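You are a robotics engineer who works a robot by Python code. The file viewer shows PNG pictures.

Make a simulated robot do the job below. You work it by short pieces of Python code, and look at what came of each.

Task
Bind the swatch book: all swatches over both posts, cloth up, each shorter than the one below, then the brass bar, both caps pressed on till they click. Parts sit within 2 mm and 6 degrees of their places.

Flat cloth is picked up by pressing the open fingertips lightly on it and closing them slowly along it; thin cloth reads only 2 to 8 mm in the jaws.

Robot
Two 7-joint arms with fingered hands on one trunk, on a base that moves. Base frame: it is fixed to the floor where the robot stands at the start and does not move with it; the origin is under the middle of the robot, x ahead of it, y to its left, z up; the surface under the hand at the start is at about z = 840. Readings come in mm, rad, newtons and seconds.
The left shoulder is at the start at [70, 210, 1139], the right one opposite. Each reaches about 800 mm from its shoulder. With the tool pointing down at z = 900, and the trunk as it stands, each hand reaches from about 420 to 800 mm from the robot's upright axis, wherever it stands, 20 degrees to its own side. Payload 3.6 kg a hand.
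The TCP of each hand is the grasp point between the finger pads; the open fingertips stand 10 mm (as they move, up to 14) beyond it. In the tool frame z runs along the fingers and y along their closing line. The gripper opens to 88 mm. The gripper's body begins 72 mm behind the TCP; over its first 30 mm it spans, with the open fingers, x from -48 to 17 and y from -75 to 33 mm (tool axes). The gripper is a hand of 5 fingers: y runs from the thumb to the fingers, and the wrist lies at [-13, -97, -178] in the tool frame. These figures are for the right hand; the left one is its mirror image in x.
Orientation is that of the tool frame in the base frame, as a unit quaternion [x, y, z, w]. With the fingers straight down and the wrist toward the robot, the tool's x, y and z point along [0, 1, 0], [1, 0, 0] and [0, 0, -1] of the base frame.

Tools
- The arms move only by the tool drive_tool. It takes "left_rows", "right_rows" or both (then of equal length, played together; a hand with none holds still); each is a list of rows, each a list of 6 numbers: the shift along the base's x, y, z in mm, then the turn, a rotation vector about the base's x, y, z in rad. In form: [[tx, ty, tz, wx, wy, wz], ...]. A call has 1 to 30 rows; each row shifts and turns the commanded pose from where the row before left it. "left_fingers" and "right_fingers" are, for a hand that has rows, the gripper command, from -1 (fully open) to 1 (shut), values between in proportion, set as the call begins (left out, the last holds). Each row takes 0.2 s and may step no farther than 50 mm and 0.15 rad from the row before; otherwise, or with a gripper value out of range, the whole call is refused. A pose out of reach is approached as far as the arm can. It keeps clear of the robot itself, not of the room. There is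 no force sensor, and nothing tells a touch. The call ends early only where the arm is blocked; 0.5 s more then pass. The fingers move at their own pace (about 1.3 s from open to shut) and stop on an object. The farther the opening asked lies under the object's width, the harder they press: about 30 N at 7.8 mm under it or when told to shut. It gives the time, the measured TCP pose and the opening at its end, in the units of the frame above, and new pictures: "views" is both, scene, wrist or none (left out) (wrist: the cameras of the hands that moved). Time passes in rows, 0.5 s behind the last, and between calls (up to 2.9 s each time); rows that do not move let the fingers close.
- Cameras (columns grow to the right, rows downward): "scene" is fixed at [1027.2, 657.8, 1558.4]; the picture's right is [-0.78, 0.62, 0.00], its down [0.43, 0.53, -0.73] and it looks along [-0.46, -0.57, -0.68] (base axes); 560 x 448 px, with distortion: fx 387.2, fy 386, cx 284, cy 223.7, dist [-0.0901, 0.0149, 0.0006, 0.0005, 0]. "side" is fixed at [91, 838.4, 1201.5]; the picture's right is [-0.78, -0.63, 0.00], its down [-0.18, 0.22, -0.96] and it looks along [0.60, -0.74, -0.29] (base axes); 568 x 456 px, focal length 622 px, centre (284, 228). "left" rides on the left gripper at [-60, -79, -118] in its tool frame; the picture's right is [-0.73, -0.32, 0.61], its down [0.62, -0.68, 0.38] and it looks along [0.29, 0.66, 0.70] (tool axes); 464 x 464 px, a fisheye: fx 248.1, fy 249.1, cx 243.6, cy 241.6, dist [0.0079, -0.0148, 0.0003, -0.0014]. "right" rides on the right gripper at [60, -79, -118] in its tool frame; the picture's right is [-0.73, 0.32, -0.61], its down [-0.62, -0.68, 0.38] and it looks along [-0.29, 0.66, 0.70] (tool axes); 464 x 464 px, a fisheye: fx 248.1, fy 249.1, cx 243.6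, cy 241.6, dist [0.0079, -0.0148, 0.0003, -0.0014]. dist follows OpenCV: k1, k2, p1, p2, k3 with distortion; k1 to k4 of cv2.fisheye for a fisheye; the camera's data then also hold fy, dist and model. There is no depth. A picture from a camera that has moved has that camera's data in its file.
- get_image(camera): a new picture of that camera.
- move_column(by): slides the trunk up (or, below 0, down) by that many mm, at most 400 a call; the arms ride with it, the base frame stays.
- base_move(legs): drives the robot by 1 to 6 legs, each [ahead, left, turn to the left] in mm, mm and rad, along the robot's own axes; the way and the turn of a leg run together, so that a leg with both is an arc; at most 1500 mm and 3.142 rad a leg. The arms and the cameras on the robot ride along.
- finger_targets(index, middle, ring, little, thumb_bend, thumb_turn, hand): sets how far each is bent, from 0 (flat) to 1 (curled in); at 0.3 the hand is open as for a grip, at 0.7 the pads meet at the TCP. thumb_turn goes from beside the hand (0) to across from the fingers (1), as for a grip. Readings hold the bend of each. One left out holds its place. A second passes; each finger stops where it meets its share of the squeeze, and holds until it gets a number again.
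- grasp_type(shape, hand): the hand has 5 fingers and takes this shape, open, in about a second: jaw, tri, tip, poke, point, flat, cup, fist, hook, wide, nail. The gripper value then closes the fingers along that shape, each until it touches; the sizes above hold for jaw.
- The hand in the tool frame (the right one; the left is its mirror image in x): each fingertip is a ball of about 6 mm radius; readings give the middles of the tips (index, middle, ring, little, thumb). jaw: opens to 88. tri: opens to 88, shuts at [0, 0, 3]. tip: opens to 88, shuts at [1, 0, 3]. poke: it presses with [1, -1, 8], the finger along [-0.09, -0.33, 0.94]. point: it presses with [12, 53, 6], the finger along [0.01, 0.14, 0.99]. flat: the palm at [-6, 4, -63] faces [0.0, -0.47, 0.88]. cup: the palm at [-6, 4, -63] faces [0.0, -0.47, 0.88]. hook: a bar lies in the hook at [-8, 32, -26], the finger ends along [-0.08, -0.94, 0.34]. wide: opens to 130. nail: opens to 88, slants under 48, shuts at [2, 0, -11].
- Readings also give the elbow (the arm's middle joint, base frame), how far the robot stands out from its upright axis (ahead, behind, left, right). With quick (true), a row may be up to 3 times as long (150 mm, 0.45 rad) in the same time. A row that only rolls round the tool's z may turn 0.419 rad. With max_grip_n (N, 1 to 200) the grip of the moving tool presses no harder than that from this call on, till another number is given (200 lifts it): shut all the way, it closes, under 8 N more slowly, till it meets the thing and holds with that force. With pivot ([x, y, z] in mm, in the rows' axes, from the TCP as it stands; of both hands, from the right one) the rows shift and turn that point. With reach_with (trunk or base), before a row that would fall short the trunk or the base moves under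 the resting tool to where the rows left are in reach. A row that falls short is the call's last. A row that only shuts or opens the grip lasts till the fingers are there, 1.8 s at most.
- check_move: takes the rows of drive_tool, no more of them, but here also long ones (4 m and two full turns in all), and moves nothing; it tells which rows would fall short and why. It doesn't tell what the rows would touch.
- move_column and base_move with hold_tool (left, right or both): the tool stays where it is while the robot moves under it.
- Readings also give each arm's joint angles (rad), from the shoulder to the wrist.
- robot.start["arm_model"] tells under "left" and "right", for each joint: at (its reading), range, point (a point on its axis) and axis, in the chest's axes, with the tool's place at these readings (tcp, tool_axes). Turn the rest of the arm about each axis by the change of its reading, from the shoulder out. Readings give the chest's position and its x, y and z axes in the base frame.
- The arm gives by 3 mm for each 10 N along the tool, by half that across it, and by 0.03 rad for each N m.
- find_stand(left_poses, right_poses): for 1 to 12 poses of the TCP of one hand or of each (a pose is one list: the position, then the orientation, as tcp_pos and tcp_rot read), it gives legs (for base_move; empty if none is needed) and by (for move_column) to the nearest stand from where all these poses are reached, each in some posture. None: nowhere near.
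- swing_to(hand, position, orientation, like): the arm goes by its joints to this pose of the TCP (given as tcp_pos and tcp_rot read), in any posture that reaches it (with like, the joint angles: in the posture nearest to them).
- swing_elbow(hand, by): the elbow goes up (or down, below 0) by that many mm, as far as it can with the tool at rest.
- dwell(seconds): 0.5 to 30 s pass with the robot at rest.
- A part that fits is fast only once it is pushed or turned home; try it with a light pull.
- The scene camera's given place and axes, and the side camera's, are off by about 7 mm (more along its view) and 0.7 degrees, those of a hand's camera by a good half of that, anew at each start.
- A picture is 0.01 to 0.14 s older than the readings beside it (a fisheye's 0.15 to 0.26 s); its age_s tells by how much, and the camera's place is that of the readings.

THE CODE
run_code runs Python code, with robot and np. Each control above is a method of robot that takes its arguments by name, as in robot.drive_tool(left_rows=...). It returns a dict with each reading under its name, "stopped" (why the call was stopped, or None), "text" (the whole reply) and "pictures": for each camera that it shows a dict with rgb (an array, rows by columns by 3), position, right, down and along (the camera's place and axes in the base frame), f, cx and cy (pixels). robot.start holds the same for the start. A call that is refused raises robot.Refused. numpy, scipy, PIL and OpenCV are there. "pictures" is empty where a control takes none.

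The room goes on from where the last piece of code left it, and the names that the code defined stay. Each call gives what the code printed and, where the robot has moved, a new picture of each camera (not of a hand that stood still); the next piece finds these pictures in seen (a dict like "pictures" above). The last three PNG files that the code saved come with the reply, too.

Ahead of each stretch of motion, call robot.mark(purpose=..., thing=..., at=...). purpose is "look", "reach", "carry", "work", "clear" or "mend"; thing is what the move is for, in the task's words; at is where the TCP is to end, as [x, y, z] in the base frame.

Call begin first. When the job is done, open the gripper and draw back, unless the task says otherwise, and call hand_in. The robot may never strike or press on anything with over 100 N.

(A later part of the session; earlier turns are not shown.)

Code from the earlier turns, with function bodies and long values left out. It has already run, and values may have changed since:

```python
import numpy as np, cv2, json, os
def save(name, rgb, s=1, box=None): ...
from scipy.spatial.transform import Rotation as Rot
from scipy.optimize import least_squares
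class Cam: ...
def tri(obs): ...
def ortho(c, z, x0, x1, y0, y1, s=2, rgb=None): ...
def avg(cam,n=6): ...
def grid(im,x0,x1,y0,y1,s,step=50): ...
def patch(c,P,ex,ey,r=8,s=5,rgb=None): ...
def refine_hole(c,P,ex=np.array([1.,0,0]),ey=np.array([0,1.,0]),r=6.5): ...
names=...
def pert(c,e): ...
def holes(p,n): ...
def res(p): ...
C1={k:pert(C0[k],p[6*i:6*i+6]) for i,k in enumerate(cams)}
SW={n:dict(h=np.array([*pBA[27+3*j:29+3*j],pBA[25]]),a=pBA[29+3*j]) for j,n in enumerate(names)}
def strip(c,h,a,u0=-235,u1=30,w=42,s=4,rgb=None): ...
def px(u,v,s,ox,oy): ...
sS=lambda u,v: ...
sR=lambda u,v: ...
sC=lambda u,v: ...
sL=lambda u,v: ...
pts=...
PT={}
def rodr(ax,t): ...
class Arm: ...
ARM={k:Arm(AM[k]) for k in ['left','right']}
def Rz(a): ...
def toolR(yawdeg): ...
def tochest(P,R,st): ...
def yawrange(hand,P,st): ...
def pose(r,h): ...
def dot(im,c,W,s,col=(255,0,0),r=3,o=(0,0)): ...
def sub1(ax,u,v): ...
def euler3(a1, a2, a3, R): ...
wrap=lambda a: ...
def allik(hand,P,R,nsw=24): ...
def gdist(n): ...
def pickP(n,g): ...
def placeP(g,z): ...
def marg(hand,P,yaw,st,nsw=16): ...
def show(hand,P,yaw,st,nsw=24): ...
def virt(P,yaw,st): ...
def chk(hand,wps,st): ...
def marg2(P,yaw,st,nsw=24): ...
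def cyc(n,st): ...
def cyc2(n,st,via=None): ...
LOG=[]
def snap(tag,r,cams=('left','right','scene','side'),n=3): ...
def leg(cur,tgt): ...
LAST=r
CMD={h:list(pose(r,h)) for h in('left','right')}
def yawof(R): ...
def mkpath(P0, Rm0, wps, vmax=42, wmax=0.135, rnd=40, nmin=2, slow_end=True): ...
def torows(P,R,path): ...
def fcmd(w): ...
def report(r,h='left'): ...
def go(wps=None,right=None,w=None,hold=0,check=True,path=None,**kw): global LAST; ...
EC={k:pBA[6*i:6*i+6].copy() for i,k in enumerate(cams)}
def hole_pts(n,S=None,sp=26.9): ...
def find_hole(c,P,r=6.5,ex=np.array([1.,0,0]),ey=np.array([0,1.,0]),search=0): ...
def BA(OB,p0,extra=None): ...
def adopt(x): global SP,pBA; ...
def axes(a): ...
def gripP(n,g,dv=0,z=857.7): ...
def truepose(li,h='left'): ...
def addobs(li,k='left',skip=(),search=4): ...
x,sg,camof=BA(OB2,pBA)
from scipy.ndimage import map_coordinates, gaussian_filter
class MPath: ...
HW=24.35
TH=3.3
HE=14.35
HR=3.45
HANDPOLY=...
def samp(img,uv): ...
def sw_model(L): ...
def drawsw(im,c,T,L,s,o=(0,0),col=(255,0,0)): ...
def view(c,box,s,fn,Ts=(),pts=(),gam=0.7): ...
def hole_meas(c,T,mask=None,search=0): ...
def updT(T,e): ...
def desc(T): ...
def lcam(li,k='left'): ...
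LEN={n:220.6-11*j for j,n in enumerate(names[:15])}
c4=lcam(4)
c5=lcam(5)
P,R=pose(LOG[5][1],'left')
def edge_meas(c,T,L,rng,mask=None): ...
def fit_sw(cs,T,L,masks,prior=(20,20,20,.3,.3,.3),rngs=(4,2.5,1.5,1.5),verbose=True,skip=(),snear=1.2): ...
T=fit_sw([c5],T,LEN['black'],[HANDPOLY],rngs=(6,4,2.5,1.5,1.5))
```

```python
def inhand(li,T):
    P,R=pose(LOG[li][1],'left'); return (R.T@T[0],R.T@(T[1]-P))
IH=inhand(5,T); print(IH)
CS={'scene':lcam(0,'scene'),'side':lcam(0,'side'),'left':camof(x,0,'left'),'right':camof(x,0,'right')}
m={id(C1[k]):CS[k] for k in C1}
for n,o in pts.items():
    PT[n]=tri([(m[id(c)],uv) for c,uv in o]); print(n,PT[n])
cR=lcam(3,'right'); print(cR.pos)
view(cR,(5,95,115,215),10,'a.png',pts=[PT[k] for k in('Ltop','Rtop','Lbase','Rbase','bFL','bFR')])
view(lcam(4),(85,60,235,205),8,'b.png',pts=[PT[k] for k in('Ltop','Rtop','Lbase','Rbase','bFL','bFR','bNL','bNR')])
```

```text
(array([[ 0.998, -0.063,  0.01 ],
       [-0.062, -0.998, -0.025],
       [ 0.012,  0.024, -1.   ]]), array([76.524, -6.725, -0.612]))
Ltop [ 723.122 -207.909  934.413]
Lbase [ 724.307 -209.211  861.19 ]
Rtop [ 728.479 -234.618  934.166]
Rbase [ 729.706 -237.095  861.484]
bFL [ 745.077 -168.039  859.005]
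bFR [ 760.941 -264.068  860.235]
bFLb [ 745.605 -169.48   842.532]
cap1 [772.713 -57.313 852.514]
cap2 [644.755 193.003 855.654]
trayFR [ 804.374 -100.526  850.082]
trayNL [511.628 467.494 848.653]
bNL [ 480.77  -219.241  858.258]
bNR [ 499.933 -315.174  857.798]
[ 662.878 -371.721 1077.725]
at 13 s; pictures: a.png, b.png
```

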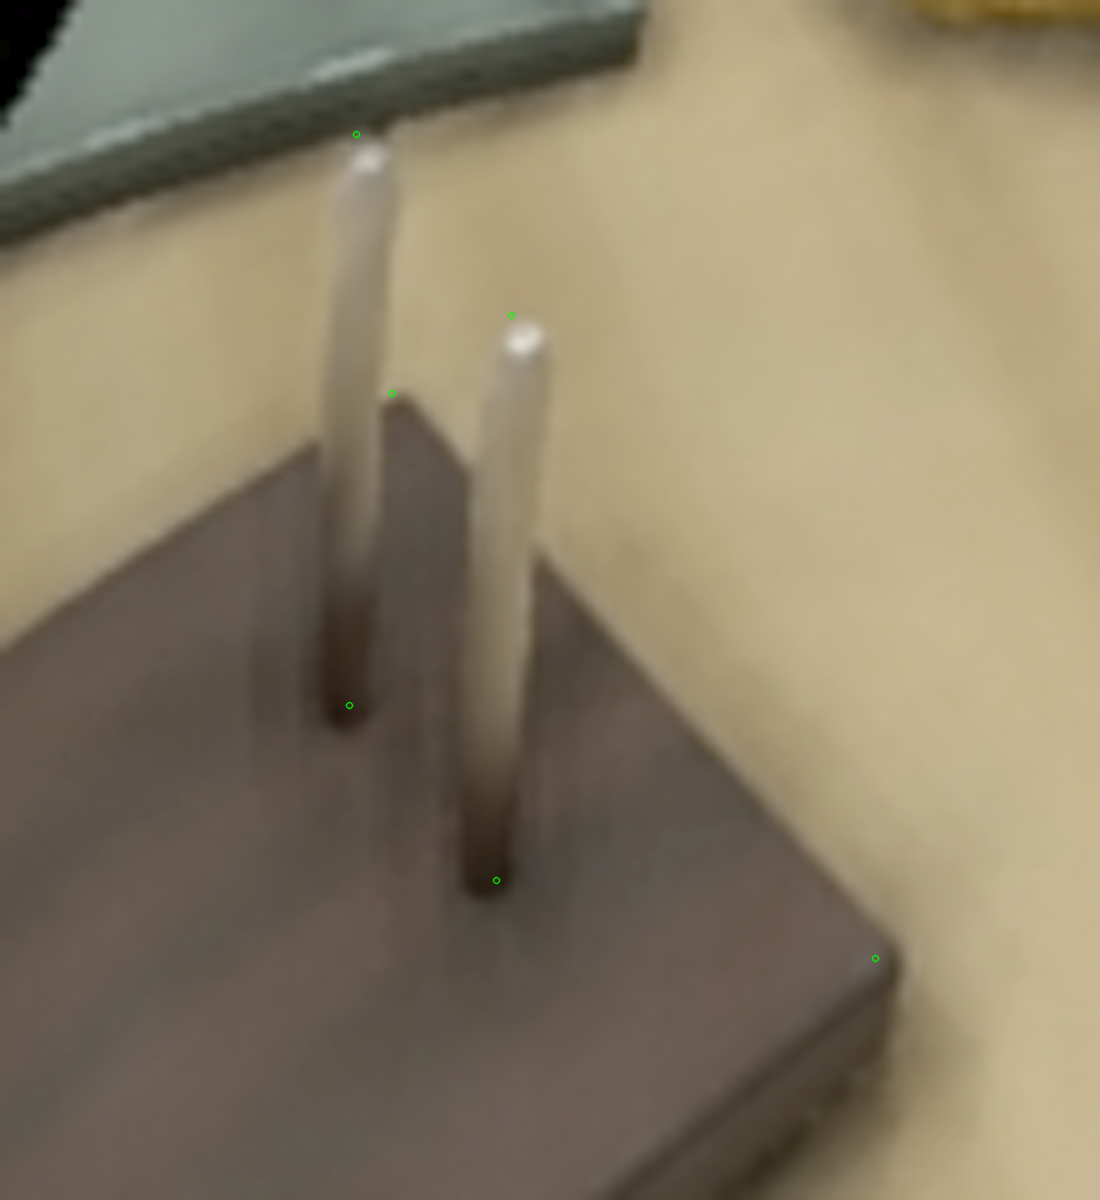

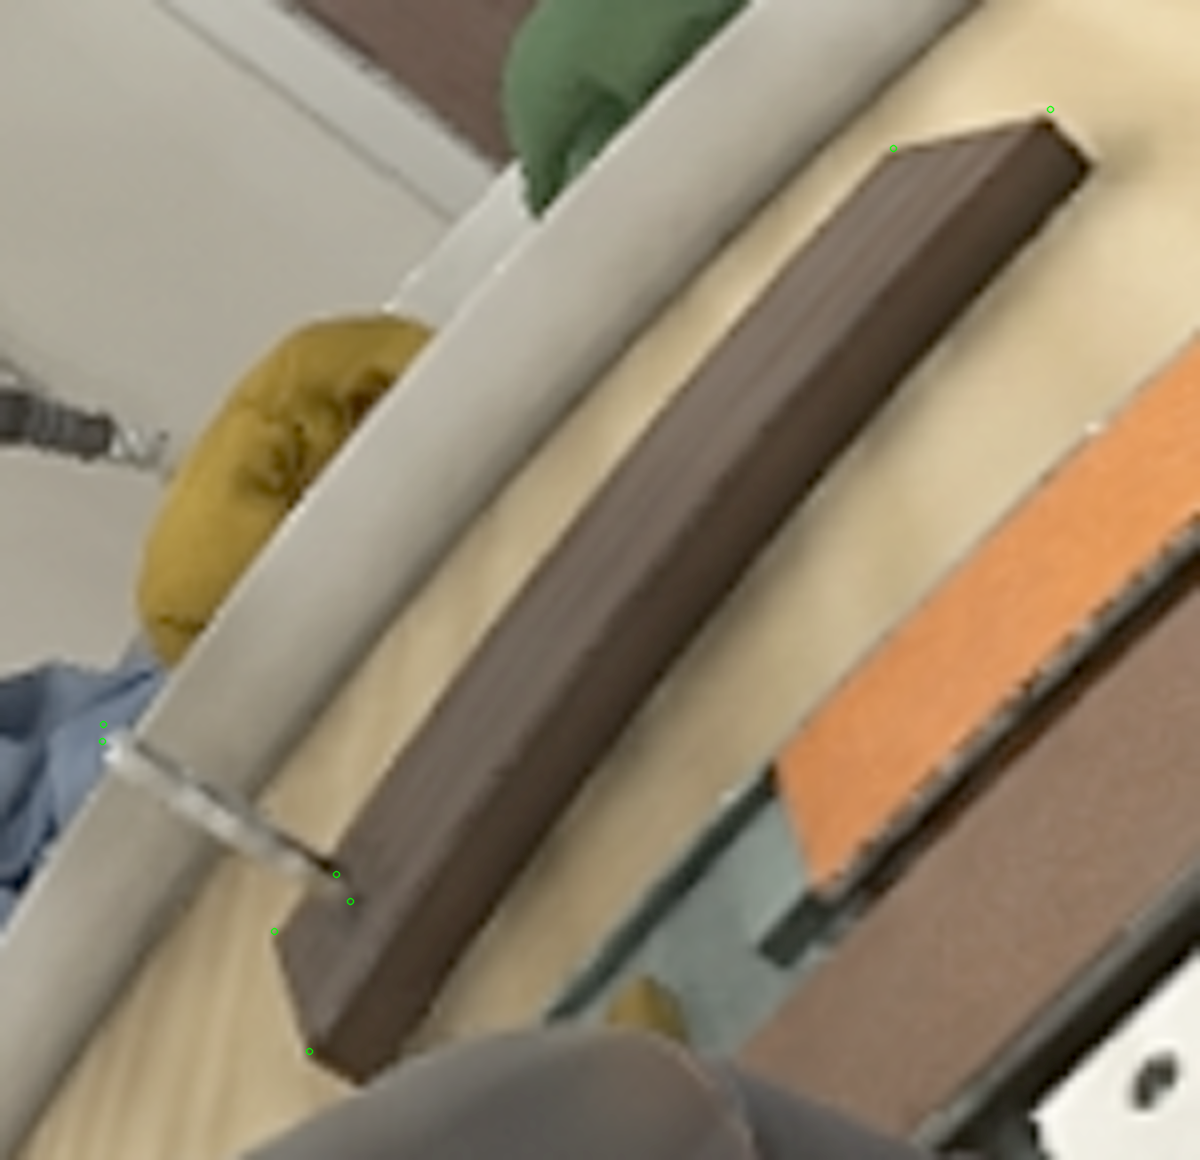

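```python
PC=np.array([726.6,-222.0,933.0]); AB=np.radians(11.0)
def tcp_for(IH,Rs,ts):
    R=Rs@IH[0].T; return ts-R@IH[1],R
exb,eyb=axes(AB)
Pg,Rg=tcp_for(IH,Rz(AB),PC-42*exb+[0,0,9.5]); print(Pg,yawof(Rg))
OFF=np.array([1.5,-1.5,0.7])
robot.mark(purpose='carry',thing='black swatch onto the posts',at=[float(v) for v in tcp_for(IH,Rz(AB),np.r_[PC[:2],865])[0]])
P0c,R0c=CMD['left']
r=go([(P0c+[0,0,60],R0c),(np.array([610,40,950.]),-88),(Pg-OFF+[0,45,6],Rg),(Pg-OFF,Rg)],rnd=35)
print(r['left_fingertips'],r['left_joint angles'])
d=snap('pre_black',r); li=len(LOG)-1; print(li)
c=lcam(li); P,R=pose(r,'left'); T=(R@IH[0],P+R@IH[1]); T=fit_sw([c],T,LEN['black'],[HANDPOLY],rngs=(6,4,2.5,1.5,1.5)); print(desc(T)); print(inhand(li,T))
view(c,(90,290,250,420),8,'a.png',[(T,LEN['black'])],pts=[PC+eyb*13.6,PC-eyb*13.6])
view(lcam(li,'right'),(0,60,130,220),7,'b.png',[(T,LEN['black'])])
```

```text
[ 610.365 -246.538  940.958] -82.57283069911766
t=16.8 left pos [ 608.4 -245.   938.9] cmd [ 608.86 -245.04  940.26] yaw -82.54/-82.57 zaxis [0.005 0.022] w 41.8 stopped None
[[-5.1, 26.9, 4.5], [8.3, 26.5, 3.5], [23.0, 26.5, 0.3], [35.7, 23.1, -9.8], [0.1, -27.8, 2.0]] [1.262, 0.344, -1.82, 1.644, 1.012, -0.653, 0.351]
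6
  edges {0: (53, 0.17), 1: (37, 0.05), 2: (22, -0.02), 3: (9, -0.11), 4: (22, -0.01)} holes [[0.06, 0.03]]
  sigma [0.18 0.14 0.17] [0.17 0.13 0.1 ]
holes [ 685.65 -231.87  939.31] yaw 10.05 pitch(head up) -1.26 roll(left up) -0.44
(array([[ 0.999, -0.046,  0.029],
       [-0.045, -0.999, -0.03 ],
       [ 0.03 ,  0.029, -0.999]]), array([78.298, -3.003,  0.232]))
at 17 s; pictures: scene, left, side, a.png, b.png
```

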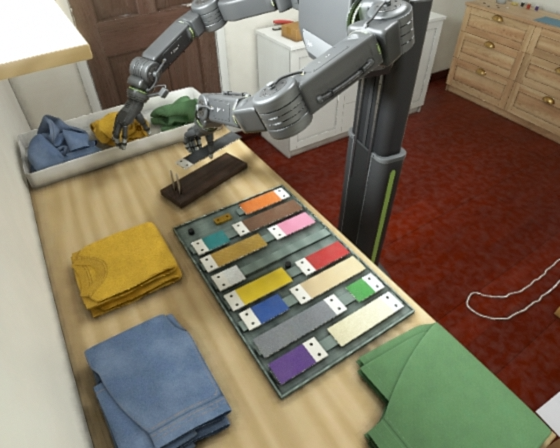

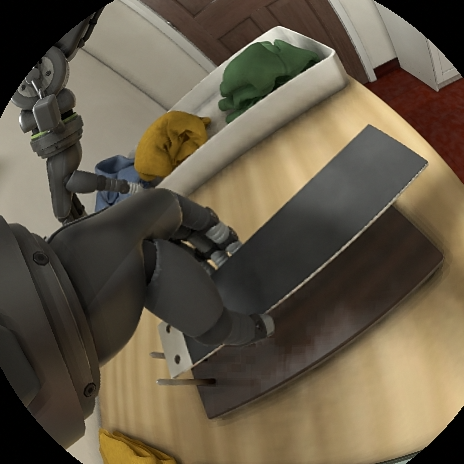

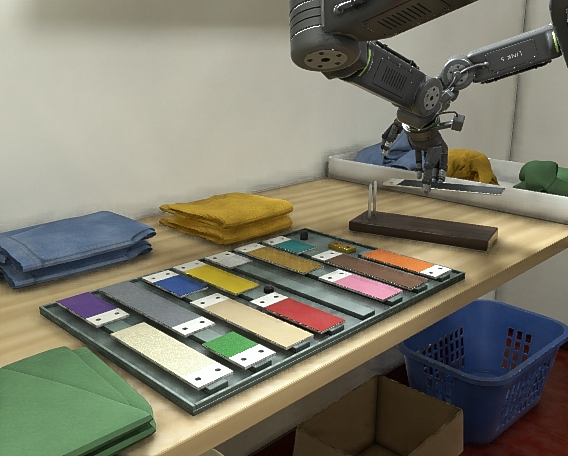

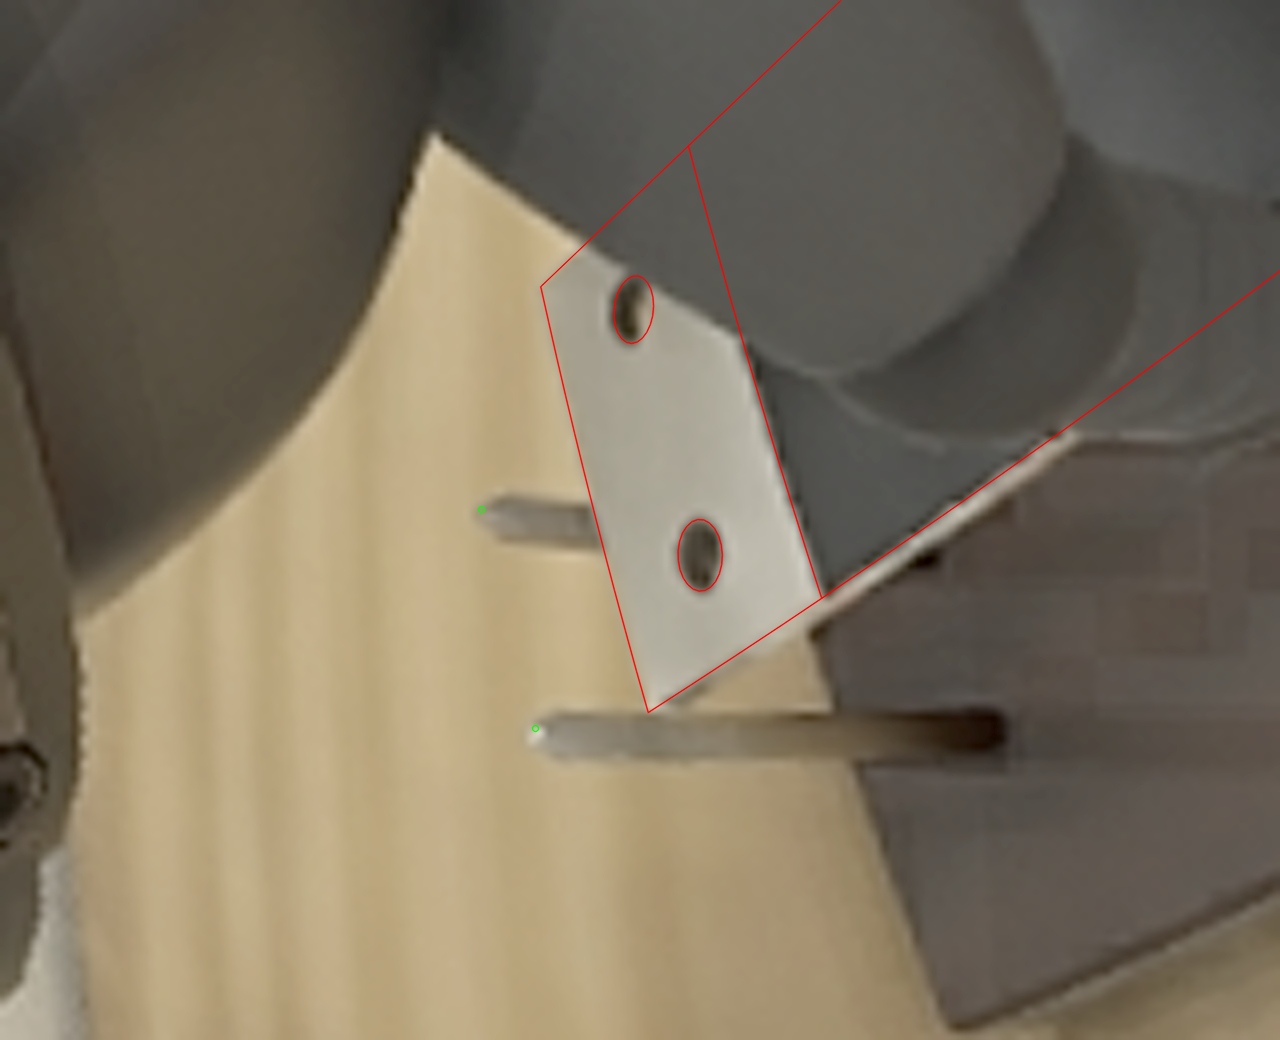

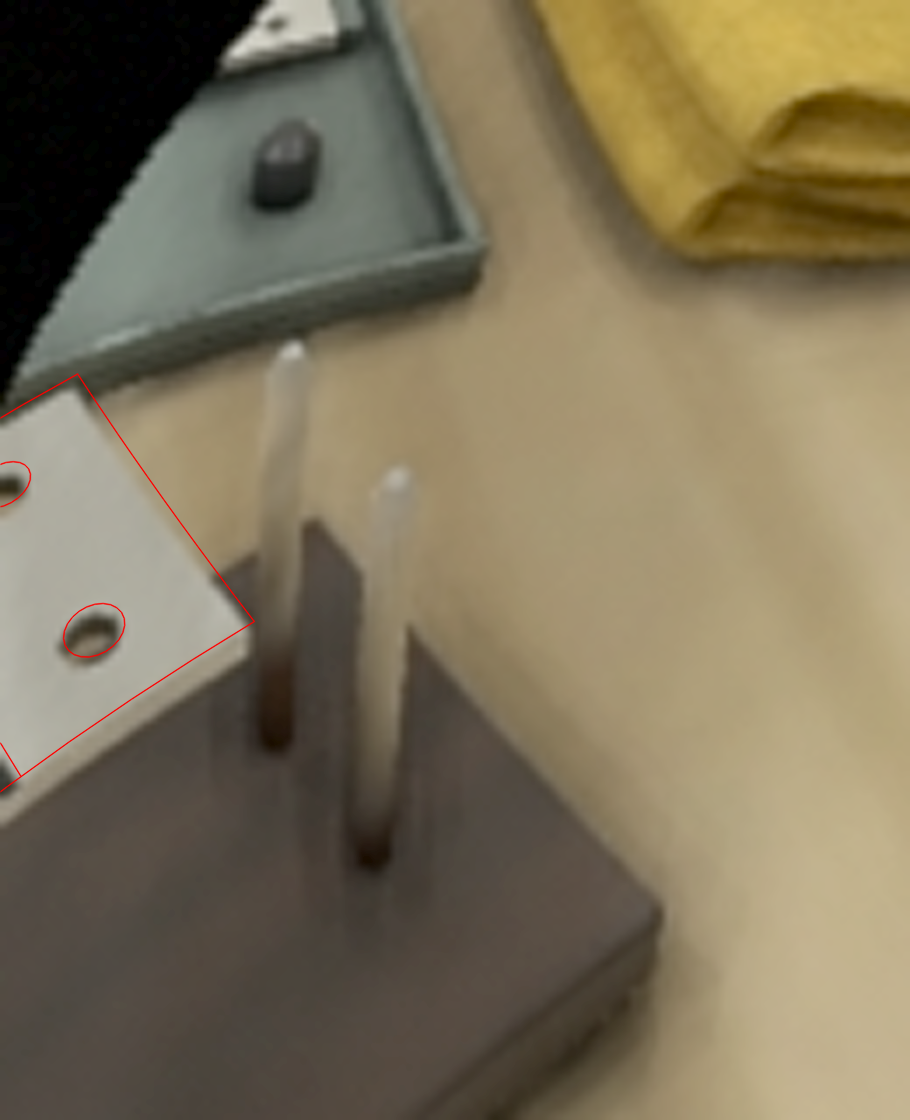

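```python
for i in (0,3,4,5,6):
    P,R=pose(LOG[i][1],'left'); c=Cam(LOG[i][2]['left']); print(i,R.T@(c.pos-P),(c.R@R)[2])
PM=dict(x=726.6,y=-222.0,a=AB,zt=933.0,r=2.55,r2=1.3,tl=5.0)
ZB=859.5
def post_axes(pm):
    ex,ey=axes(pm['a']); c0=np.array([pm['x'],pm['y'],0]); return [c0+ey*SP/2,c0-ey*SP/2]
def post_pts(c,pm,zlow):
    # silhouette points, outward directions
    Ws=[];Ns=[]; ez=np.array([0,0,1.])
    for A in post_axes(pm):
        B=A+ez*(pm['zt']-pm['r2']); v=B-c.pos; v/=np.linalg.norm(v); s=np.cross(v,ez); s/=np.linalg.norm(s); w=np.cross(s,v); w*=np.sign(w[2])
        for ph in np.radians([35,60,90,120,145]):
            n=np.cos(ph)*s+np.sin(ph)*w; Ws.append(B+pm['r2']*n); Ns.append(n)
        for sg in(1,-1):
            for f in (.35,.7):
                Ws.append(B-ez*f*(pm['tl']-pm['r2'])+sg*s*(pm['r2']+f*(pm['r']-pm['r2']))*1.04); Ns.append(sg*s*.95+w*.3)
            for dz in np.arange(7,72,2.5):
                if 933-dz>zlow: Ws.append(A+ez*(pm['zt']-dz)+sg*s*pm['r']); Ns.append(sg*s)
    return np.array(Ws),np.array(Ns)
def hidden(c,W,T,L,mg=2.5):
    if T is None: return np.zeros(len(W),bool)
    R,t=T; a=R.T@(c.pos-t); b=(W-t)@R; out=np.zeros(len(W),bool)
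    for z in(0,-TH):
        k=(z-a[2])/(b[:,2]-a[2]); q=a+k[:,None]*(b-a)
        out|=(k>0)&(k<1.01)&(q[:,0]<HE+mg)&(q[:,0]>-(L-HE)-mg)&(np.abs(q[:,1])<HW+mg)
    return out
def search(c,W,N,rng,mask=None,mode=None,thr=6,al=(-1,0,1)):
    uv=c.proj(W); n=c.proj(W+.3*N)-uv; n/=np.linalg.norm(n,axis=1,keepdims=True); d=np.c_[n[:,1],-n[:,0]]
    return search2(c,uv,n,d,rng,mask,mode,thr,al)
def search2(c,uv,n,d,rng,mask,mode,thr,al):
    ok=(uv>3).all(1)&(uv[:,0]<c.rgb.shape[1]-4)&(uv[:,1]<c.rgb.shape[0]-4)
    if c.model=='fisheye': ok&=np.hypot(uv[:,0]-c.cx,uv[:,1]-c.cy)<257
    if mask is not None: ok&=~mask.contains_points(uv)&~mask.contains_points(uv-2*n)&~mask.contains_points(uv+2*n)
    img=c.rgb.astype(float); ss=np.arange(-rng-1,rng+1.01,.25)
    pr=np.mean([samp(img,uv[:,None]+ss[None,:,None]*n[:,None]+k*d[:,None]) for k in al],0)
    df=pr[:,4:]-pr[:,:-4]; g=np.linalg.norm(df,axis=2); s2=ss[2:-2]; off=np.zeros(len(g))
    if mode is None: mode=np.zeros(len(g),int)
    for k in np.where(ok)[0]:
        gk=g[k] if mode[k]!=3 else np.clip(df[k].mean(1)*1.7,0,None)
        i=gk.argmax()
        if mode[k] in(1,2):
            pk=[j for j in range(1,len(gk)-1) if gk[j]>=gk[j-1] and gk[j]>=gk[j+1] and gk[j]>max(.45*gk.max(),thr)]
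            if pk: i=pk[0] if mode[k]==1 else pk[-1]
        if gk[i]<(thr if mode[k]!=3 else 30) or i==0 or i==len(gk)-1: ok[k]=False; continue
        w=np.clip(gk-.6*gk[i],0,None)*(np.abs(s2-s2[i])<(.8 if mode[k] in(1,2) else 1.3)); off[k]=(w*s2).sum()/w.sum()
    return ok,uv+off[:,None]*n,n
def sw_feats(c,T,L,rng,mask=None,postsup=False):
    R,t=T; cl=R.T@(c.pos-t); F=[]  # point, tangent, outward, mode, sigma, tag
    for u in np.arange(HE-2.5,-(L-HE)+2,-2.5):
        for sg,tag in((1,0),(-1,1)):
            if sg*cl[1]>HW+5:
                if u<-HE-2: F.append(((u,sg*HW,0),(1,0,0),(0,sg,0),1,1.2,tag))
                F.append(((u,sg*HW,-TH),(1,0,0),(0,sg,-1),2,1.0 if u<-HE-2 else .7,tag+6))
            else: F.append(((u,sg*HW,0),(1,0,0),(0,sg,0),0,.4,tag))
    for v in np.arange(-21,21.1,2.):
        F.append(((HE,v,0),(0,1,0),(1,0,0),0,.35 if cl[0]<HE else 1.5,2)); F.append(((-HE+.1,v,0),(0,1,0),(1,0,0),0,.6,3))
        F.append(((-(L-HE),v,0),(0,1,0),(-1,0,0),0 if cl[0]>-(L-HE) else 1,.4 if cl[0]>-(L-HE) else 1.2,4))
    if not postsup:
        for sg in(1,-1):
            for a in np.arange(0,2*np.pi,np.pi/10):
                o=np.array([np.cos(a),np.sin(a),0]); F.append((np.array([0,sg*SP/2,0])+HR*o,(-o[1],o[0],0),o,3,.4,5))
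    Pm,tg,ou=[np.array([f[i] for f in F],float) for i in range(3)]; mode,sig,tag=[np.array([f[i] for f in F]) for i in(3,4,5)]
    uv=c.proj(Pm@R.T+t); d=c.proj((Pm+.3*tg)@R.T+t)-uv; d/=np.linalg.norm(d,axis=1,keepdims=True); n=np.c_[-d[:,1],d[:,0]]
    n*=np.sign(((c.proj((Pm+.3*ou)@R.T+t)-uv)*n).sum(1))[:,None]
    ok,m,n=search2(c,uv,n,d*np.where(tag==5,.2,1)[:,None],rng,mask,mode,7,(-1.6,-.8,0,.8,1.6))
    return dict(P=Pm[ok],m=m[ok],n=n[ok],sig=sig[ok],tag=tag[ok])
def movecam(c,e,about):
    c=c.copy(); M=Rot.from_rotvec(e[3:]).as_matrix(); c.pos=about+M@(c.pos-about)+e[:3]; c.R=c.R@M.T; return c
def joint(views,T,L,pm,zlow,freepm=(),rngs=(4,2.5,1.5,1.5),Tprior=(20,20,20,.3,.3,.3),verbose=True,postsup=False):
    # views: dict(c=cam, mask, sw=bool, posts=bool, sig=(mm,rad) or None, about=point)
    nv=len(views); xx=np.zeros(6+6*nv+len(freepm)); T0=T
    def unpack(x):
        p=dict(pm)
        for i,k in enumerate(freepm): p[k]=pm[k]+x[6+6*nv+i]
        return (updT(T0,x[:6]) if T0 is not None else None),[movecam(v['c'],x[6+6*i:12+6*i],v['about']) if v['sig'] else v['c'] for i,v in enumerate(views)],p
    for rng in rngs:
        T,cs,p=unpack(xx); FS=[];PS=[]
        for v,c in zip(views,cs):
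            FS.append(sw_feats(c,T,L,rng,v['mask'],postsup) if v['sw'] else None)
            if v['posts']:
                W,N=post_pts(c,p,zlow); ok,m,n=search(c,W,N,min(rng,2.5),v['mask'],thr=5,al=(-.6,0,.6))
                if v['sw']: ok&=~hidden(c,W,T,L)
                PS.append((ok,m,n))
            else: PS.append(None)
        def parts(x):
            T,cs,p=unpack(x); out=[]
            for c,F,Pp in zip(cs,FS,PS):
                a=((c.proj(F['P']@T[0].T+T[1])-F['m'])*F['n']).sum(1) if F and len(F['P']) else np.zeros(0)
                b=((c.proj(post_pts(c,p,zlow)[0])-Pp[1])*Pp[2]).sum(1)[Pp[0]] if Pp else np.zeros(0)
                out.append((a,b))
            return out
        def f(x):
            r=[]
            for (a,b),F in zip(parts(x),FS):
                if len(a): r.append(a/F['sig'])
                r.append(b/.4)
            r.append(x[:6]/np.array(Tprior))
            for i,v in enumerate(views): r.append(x[6+6*i:12+6*i]/np.repeat(v['sig'] or (1,1),3))
            r.append(x[6+6*nv:]/5); return np.concatenate(r)
        xs=np.r_[np.tile([1,1,1,.005,.005,.005],nv+1),[.01 if k=='a' else 1 for k in freepm]]
        s=least_squares(f,xx,loss='cauchy' if rng<2 else 'soft_l1',x_scale=xs,max_nfev=25); xx=s.x
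    T,cs,p=unpack(xx); sg=np.sqrt(np.diag(np.linalg.pinv(s.jac.T@s.jac)))
    if verbose:
        for i,((a,b),F) in enumerate(zip(parts(xx),FS)):
            print('  view',i,'shift',xx[6+6*i:9+6*i].round(2),(xx[9+6*i:12+6*i]*1e3).round(1),{int(k):(int((F['tag']==k).sum()),round(float(np.median(a[F['tag']==k])),2)) for k in set(F['tag'])} if F else '','posts',len(b),round(float(np.median(np.abs(b))),2) if len(b) else '')
        print('  sigma',sg[:3].round(2),np.degrees(sg[3:6]).round(2),{k:(round(p[k],4),round(sg[6+6*nv+i],3)) for i,k in enumerate(freepm)})
    return T,cs,p
def V(li,k,sw=True,posts=True,sig=(.8,.002),c=None):
    return dict(c=c or lcam(li,k),mask=HANDPOLY if k=='left' else None,sw=sw,posts=posts,sig=sig,about=pose(LOG[li][1],k)[0] if k in('left','right') else None)
print(LOG[6][2]['right']['position'],LOG[3][2]['right']['position'])
T6,cs,PM=joint([V(6,'left'),V(6,'right',sig=(1.5,.003))],T,LEN['black'],PM,ZB+6,freepm=('x','y','a','zt','r','r2','tl'))
print(desc(T6),PM)
view(cs[0],(130,310,230,400),12,'a.png',[(T6,LEN['black'])],pts=post_pts(cs[0],PM,ZB+6)[0])
view(cs[1],(0,95,90,195),11,'b.png',[(T6,LEN['black'])],pts=post_pts(cs[1],PM,ZB+6)[0])
```

```text
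0 [ -59.512  -79.533 -115.772] [0.288 0.658 0.696]
3 [ -59.922  -79.15  -117.236] [0.289 0.657 0.696]
4 [ -60.003  -81.532 -116.279] [0.292 0.657 0.695]
5 [ -59.861  -81.567 -116.22 ] [0.291 0.658 0.694]
6 [ -59.43   -78.909 -117.27 ] [0.291 0.656 0.696]
[ 659.4 -367.4 1081.3] [ 660.4 -366.2 1081. ]
  view 0 shift [-0.01  0.01 -0.23] [-2.7  0.3  0.8] {0: (56, -0.01), 1: (45, 0.06), 2: (22, 0.09), 3: (9, -0.17), 4: (22, -0.04), 5: (32, 0.01), 6: (63, 0.08)} posts 65 0.15
  view 1 shift [ 0.02 -0.1   1.1 ] [ 0.6 -0.  -2.5] {2: (16, 0.09), 5: (20, 0.07), 7: (11, -0.05)} posts 102 0.23
  sigma [0.75 0.74 0.89] [0.24 0.17 0.16] {'x': (np.float64(726.7155), np.float64(0.825)), 'y': (np.float64(-221.1785), np.float64(0.759)), 'a': (np.float64(0.1867), np.float64(0.007)), 'zt': (np.float64(933.4004), np.float64(0.973)), 'r': (np.float64(2.9424), np.float64(0.051)), 'r2': (np.float64(1.8726), np.float64(0.506)), 'tl': (np.float64(3.3721), np.float64(1.154))}
holes [ 685.41 -231.75  939.21] yaw 10.20 pitch(head up) -1.14 roll(left up) -0.63 {'x': np.float64(726.7154537028795), 'y': np.float64(-221.1785274619853), 'a': np.float64(0.1866548300465741), 'zt': np.float64(933.4004241800735), 'r': np.float64(2.94236963382973), 'r2': np.float64(1.872590904785342), 'tl': np.float64(3.372050688037496)}
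at 17 s; pictures: a.png, b.png
```

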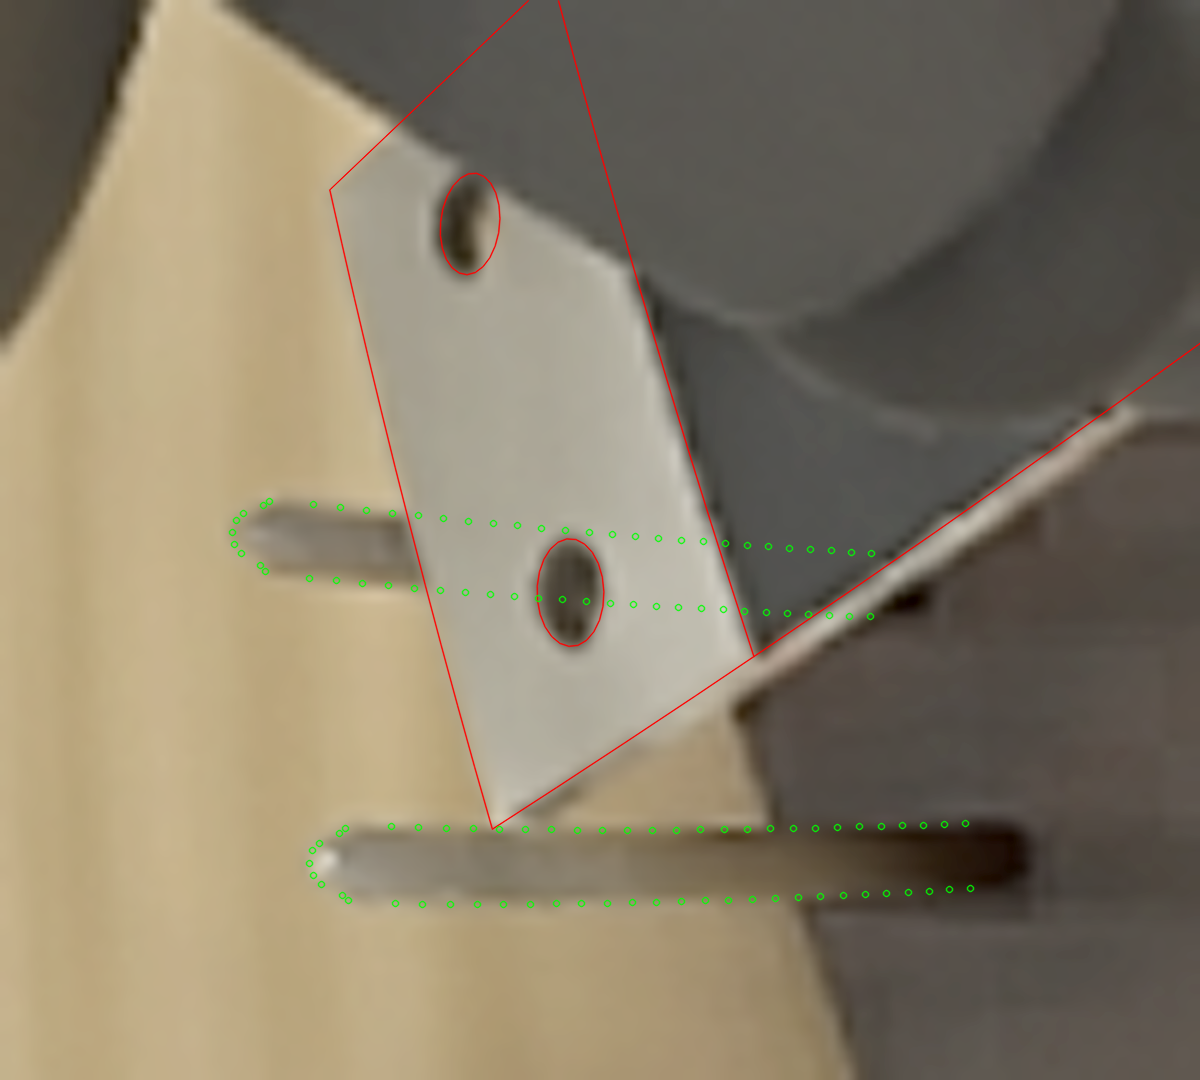

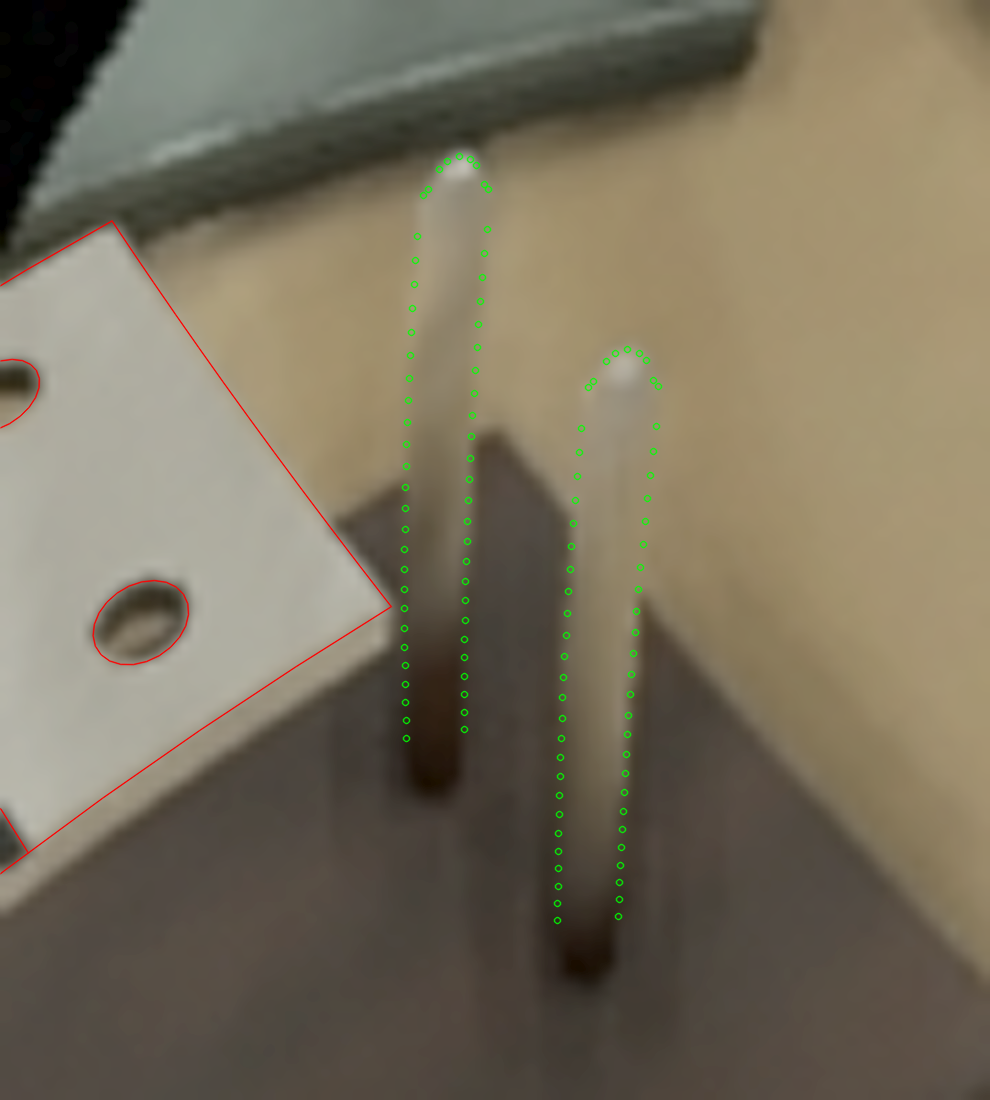

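```python
MN=[(pose(LOG[i][1],'left'),lcam(i)) for i in (0,1,2,3,4,6)]
MP=np.mean([R.T@(c.pos-P) for (P,R),c in MN],0); MR=Rot.from_matrix([c.R@R for (P,R),c in MN]).mean().as_matrix()
print(MP,[ (R.T@(c.pos-P)-MP).round(1) for (P,R),c in MN])
def tcp_of(c):
    R=c.R.T@MR; return c.pos-R@MP,R
cm={3:(np.array([620.63,152.66,919.2]),toolR(-95.7)),4:(np.array([620.81,154.49,856.6]),toolR(-95.99)),6:tuple(CMD['left'])}
for li,c in ((3,camof(x,3,'left')),(4,camof(x,4,'left')),(6,cs[0])):
    P,R=tcp_of(c); Pr,Rr=pose(LOG[li][1],'left'); Pc,Rc=tcp_of(lcam(li))
    print(li,'vision-cmd',(P-cm[li][0]).round(2),(Rot.from_matrix(R@cm[li][1].T).as_rotvec()*1e3).round(1),'reading-cmd',(Pr-cm[li][0]).round(2),(Rot.from_matrix(Rr@cm[li][1].T).as_rotvec()*1e3).round(1),'camdata-cmd',(Pc-cm[li][0]).round(2))
for li in (3,4,6):
    rr=LOG[li][1]; p,Rk=ARM['left'].fk(np.array(rr['left_joint angles'])); A=np.array(rr['chest axes']).T
    print(li,'fk',A@p+rr['chest position'],rr['left_tcp_pos'],rr['chest position'],rr['chest axes'][2])
def inhand_c(c,T):
    P,R=tcp_of(c); return (R.T@T[0],R.T@(T[1]-P))
T5=fit_sw([c5],(Rz(SW['black']['a']+0.06),SW['black']['h']+[0,7,0]),LEN['black'],[HANDPOLY],verbose=False)
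print(inhand_c(c5,T5)); print(inhand_c(cs[0],T6))
```

```text
[ -61.028  -81.387 -118.258] [array([-0. , -0.4,  0.9]), array([0.5, 0.6, 0.3]), array([ 0.5,  2. , -0.4]), array([-0.5, -0. , -0.6]), array([-0.5, -2.4,  0.4]), array([ 0. ,  0.2, -0.6])]
3 vision-cmd [ 1.21 -1.43  1.28] [ 1.7 -1.   1.5] reading-cmd [ 1.27 -1.96  1.1 ] [ 2.  -0.1  1.5] camdata-cmd [ 0.83 -1.9   1.68]
4 vision-cmd [ 2.88 -0.11  1.41] [ 0.2  4.1 -2.2] reading-cmd [ 3.29 -2.39  0.3 ] [ 0.2  4.  -3.5] camdata-cmd [3.36 0.08 0.06]
6 vision-cmd [-0.17  0.13 -1.02] [-4.1  0.9  2.3] reading-cmd [-0.46  0.04 -1.36] [-3.5  2.1  0.6] camdata-cmd [-0.16  0.13 -0.79]
3 fk [619.836 151.017 921.458] [621.9, 150.7, 920.3] [188.8, -59.3, 1319.6] [0.0027, -0.0001, 1.0]
4 fk [622.548 153.708 858.49 ] [624.1, 152.1, 856.9] [189.0, -59.3, 1319.6] [0.0028, -0.0001, 1.0]
6 fk [ 607.232 -244.491  940.332] [608.4, -245.0, 938.9] [189.3, -61.1, 1318.0] [0.0031, -0.0016, 1.0]
(array([[ 0.998, -0.061,  0.011],
       [-0.06 , -0.998, -0.023],
       [ 0.012,  0.022, -1.   ]]), array([76.678, -4.225, -0.788]))
(array([[ 0.999, -0.047,  0.028],
       [-0.046, -0.998, -0.033],
       [ 0.029,  0.031, -0.999]]), array([77.771, -2.948,  0.747]))
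at 17 s; pictures: none, as the robot has not moved
```

```python
cRfix=cs[1]
def cmd_for(c,T,Rs,ts):
    # commanded pose that takes the held swatch from T to (Rs,ts)
    P,R=tcp_of(c); ih=inhand_c(c,T); Pg,Rg=tcp_for(ih,Rs,ts)
    return CMD['left'][0]+(Pg-P),(Rg@R.T)@CMD['left'][1]
def rel(T,pm=None):
    pm=pm or PM; ex,ey=axes(pm['a']); d=T[1]-[pm['x'],pm['y'],pm['zt']]; R=Rz(-pm['a'])@T[0]
    return np.array([d@ex,d@ey,d[2],np.degrees(np.arctan2(R[1,0],R[0,0])),np.degrees(np.arcsin(R[2,0])),np.degrees(np.arcsin(R[2,1]))])
def goalT(ztop,du=0,dv=0):
    ex,ey=axes(PM['a']); return Rz(PM['a']),np.array([PM['x'],PM['y'],ztop])+du*ex+dv*ey
TRK=[]
def measure(tag,n,ih,zlow,show=True,postsup=False,rngs=(4,2.5,1.5,1.5),verbose=True):
    d=snap(tag,LAST); li=len(LOG)-1; c=lcam(li); P,R=tcp_of(c); T=(R@ih[0],P+R@ih[1])
    cr=cRfix.copy(); cr.rgb=d['right']['rgb']
    T,cs,_=joint([V(li,'left',sig=(1,.002)),V(li,'right',c=cr,sig=(.5,.0005))],T,LEN[n],PM,zlow,postsup=postsup,rngs=rngs,verbose=verbose)
    P,R=tcp_of(cs[0]); e=np.r_[P-CMD['left'][0],Rot.from_matrix(R@CMD['left'][1].T).as_rotvec()*1e3]; ih=inhand_c(cs[0],T)
    TRK.append((tag,CMD['left'][0].copy(),e))
    print(tag,'rel [du dv dz yaw pitch roll]',rel(T).round(2),'| track',e.round(2),'| inhand',ih[1].round(2),np.degrees([ih[0][1,0],ih[0][2,0],ih[0][2,1]]).round(2))
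    if show:
        u=cs[0].proj(T[1]).astype(int); b=(u[0]-45,u[1]-45,u[0]+55,u[1]+45)
        tips=[A+[0,0,PM['zt']] for A in post_axes(PM)]
        a1=view(cs[0],b,7,None,[(T,LEN[n])],tips); a2=view(cs[1],(0,95,100,185),7,None,[(T,LEN[n])],tips)
        b1=view(cs[0],b,7,None); b2=view(cs[1],(0,95,100,185),7,None)
        save('a.png',np.concatenate([np.concatenate([a1,a2],1),np.concatenate([b1,b2],1)],0))
    return T,cs,ih
print(rel(T6))
Pc,Rc=cmd_for(cs[0],T6,*goalT(PM['zt']+TH+2.5)); IH=inhand_c(cs[0],T6)
r=go([(Pc,Rc)],vmax=20)
T,cs,IH=measure('hover','black',IH,ZB+6)
```

```text
[-42.55   -2.721   5.812  -0.491  -1.141  -0.628]
t=18.0 left pos [ 650.6 -236.5  937.7] cmd [ 650.3 -235.1  938.7] yaw -81.94/-82.05 zaxis [0.023 0.042] w 41.7 stopped None
  view 0 shift [-0.76 -0.05 -1.65] [-0.4  0.1  0.2] {0: (56, 0.04), 1: (45, 0.04), 2: (22, 0.05), 3: (10, -0.1), 4: (22, -0.04), 5: (28, -0.06), 6: (65, 0.11)} posts 28 0.94
  view 1 shift [-0.01 -0.03  0.13] [ 0.1  0.  -0. ] {0: (7, 0.09), 1: (9, 0.14), 2: (22, 0.04), 3: (12, 0.1), 5: (35, 0.05), 7: (23, 0.07)} posts 56 0.22
  sigma [0.15 0.16 0.66] [0.16 0.15 0.12] {}
hover rel [du dv dz yaw pitch roll] [-1.2   1.37  5.25  0.83  0.37 -0.03] | track [-0.78  0.26 -1.99  0.29  0.14  1.26] | inhand [77.1  -4.14  0.47] [-3.51  1.43  2.04]
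at 18 s; pictures: scene, left, side, a.png
```

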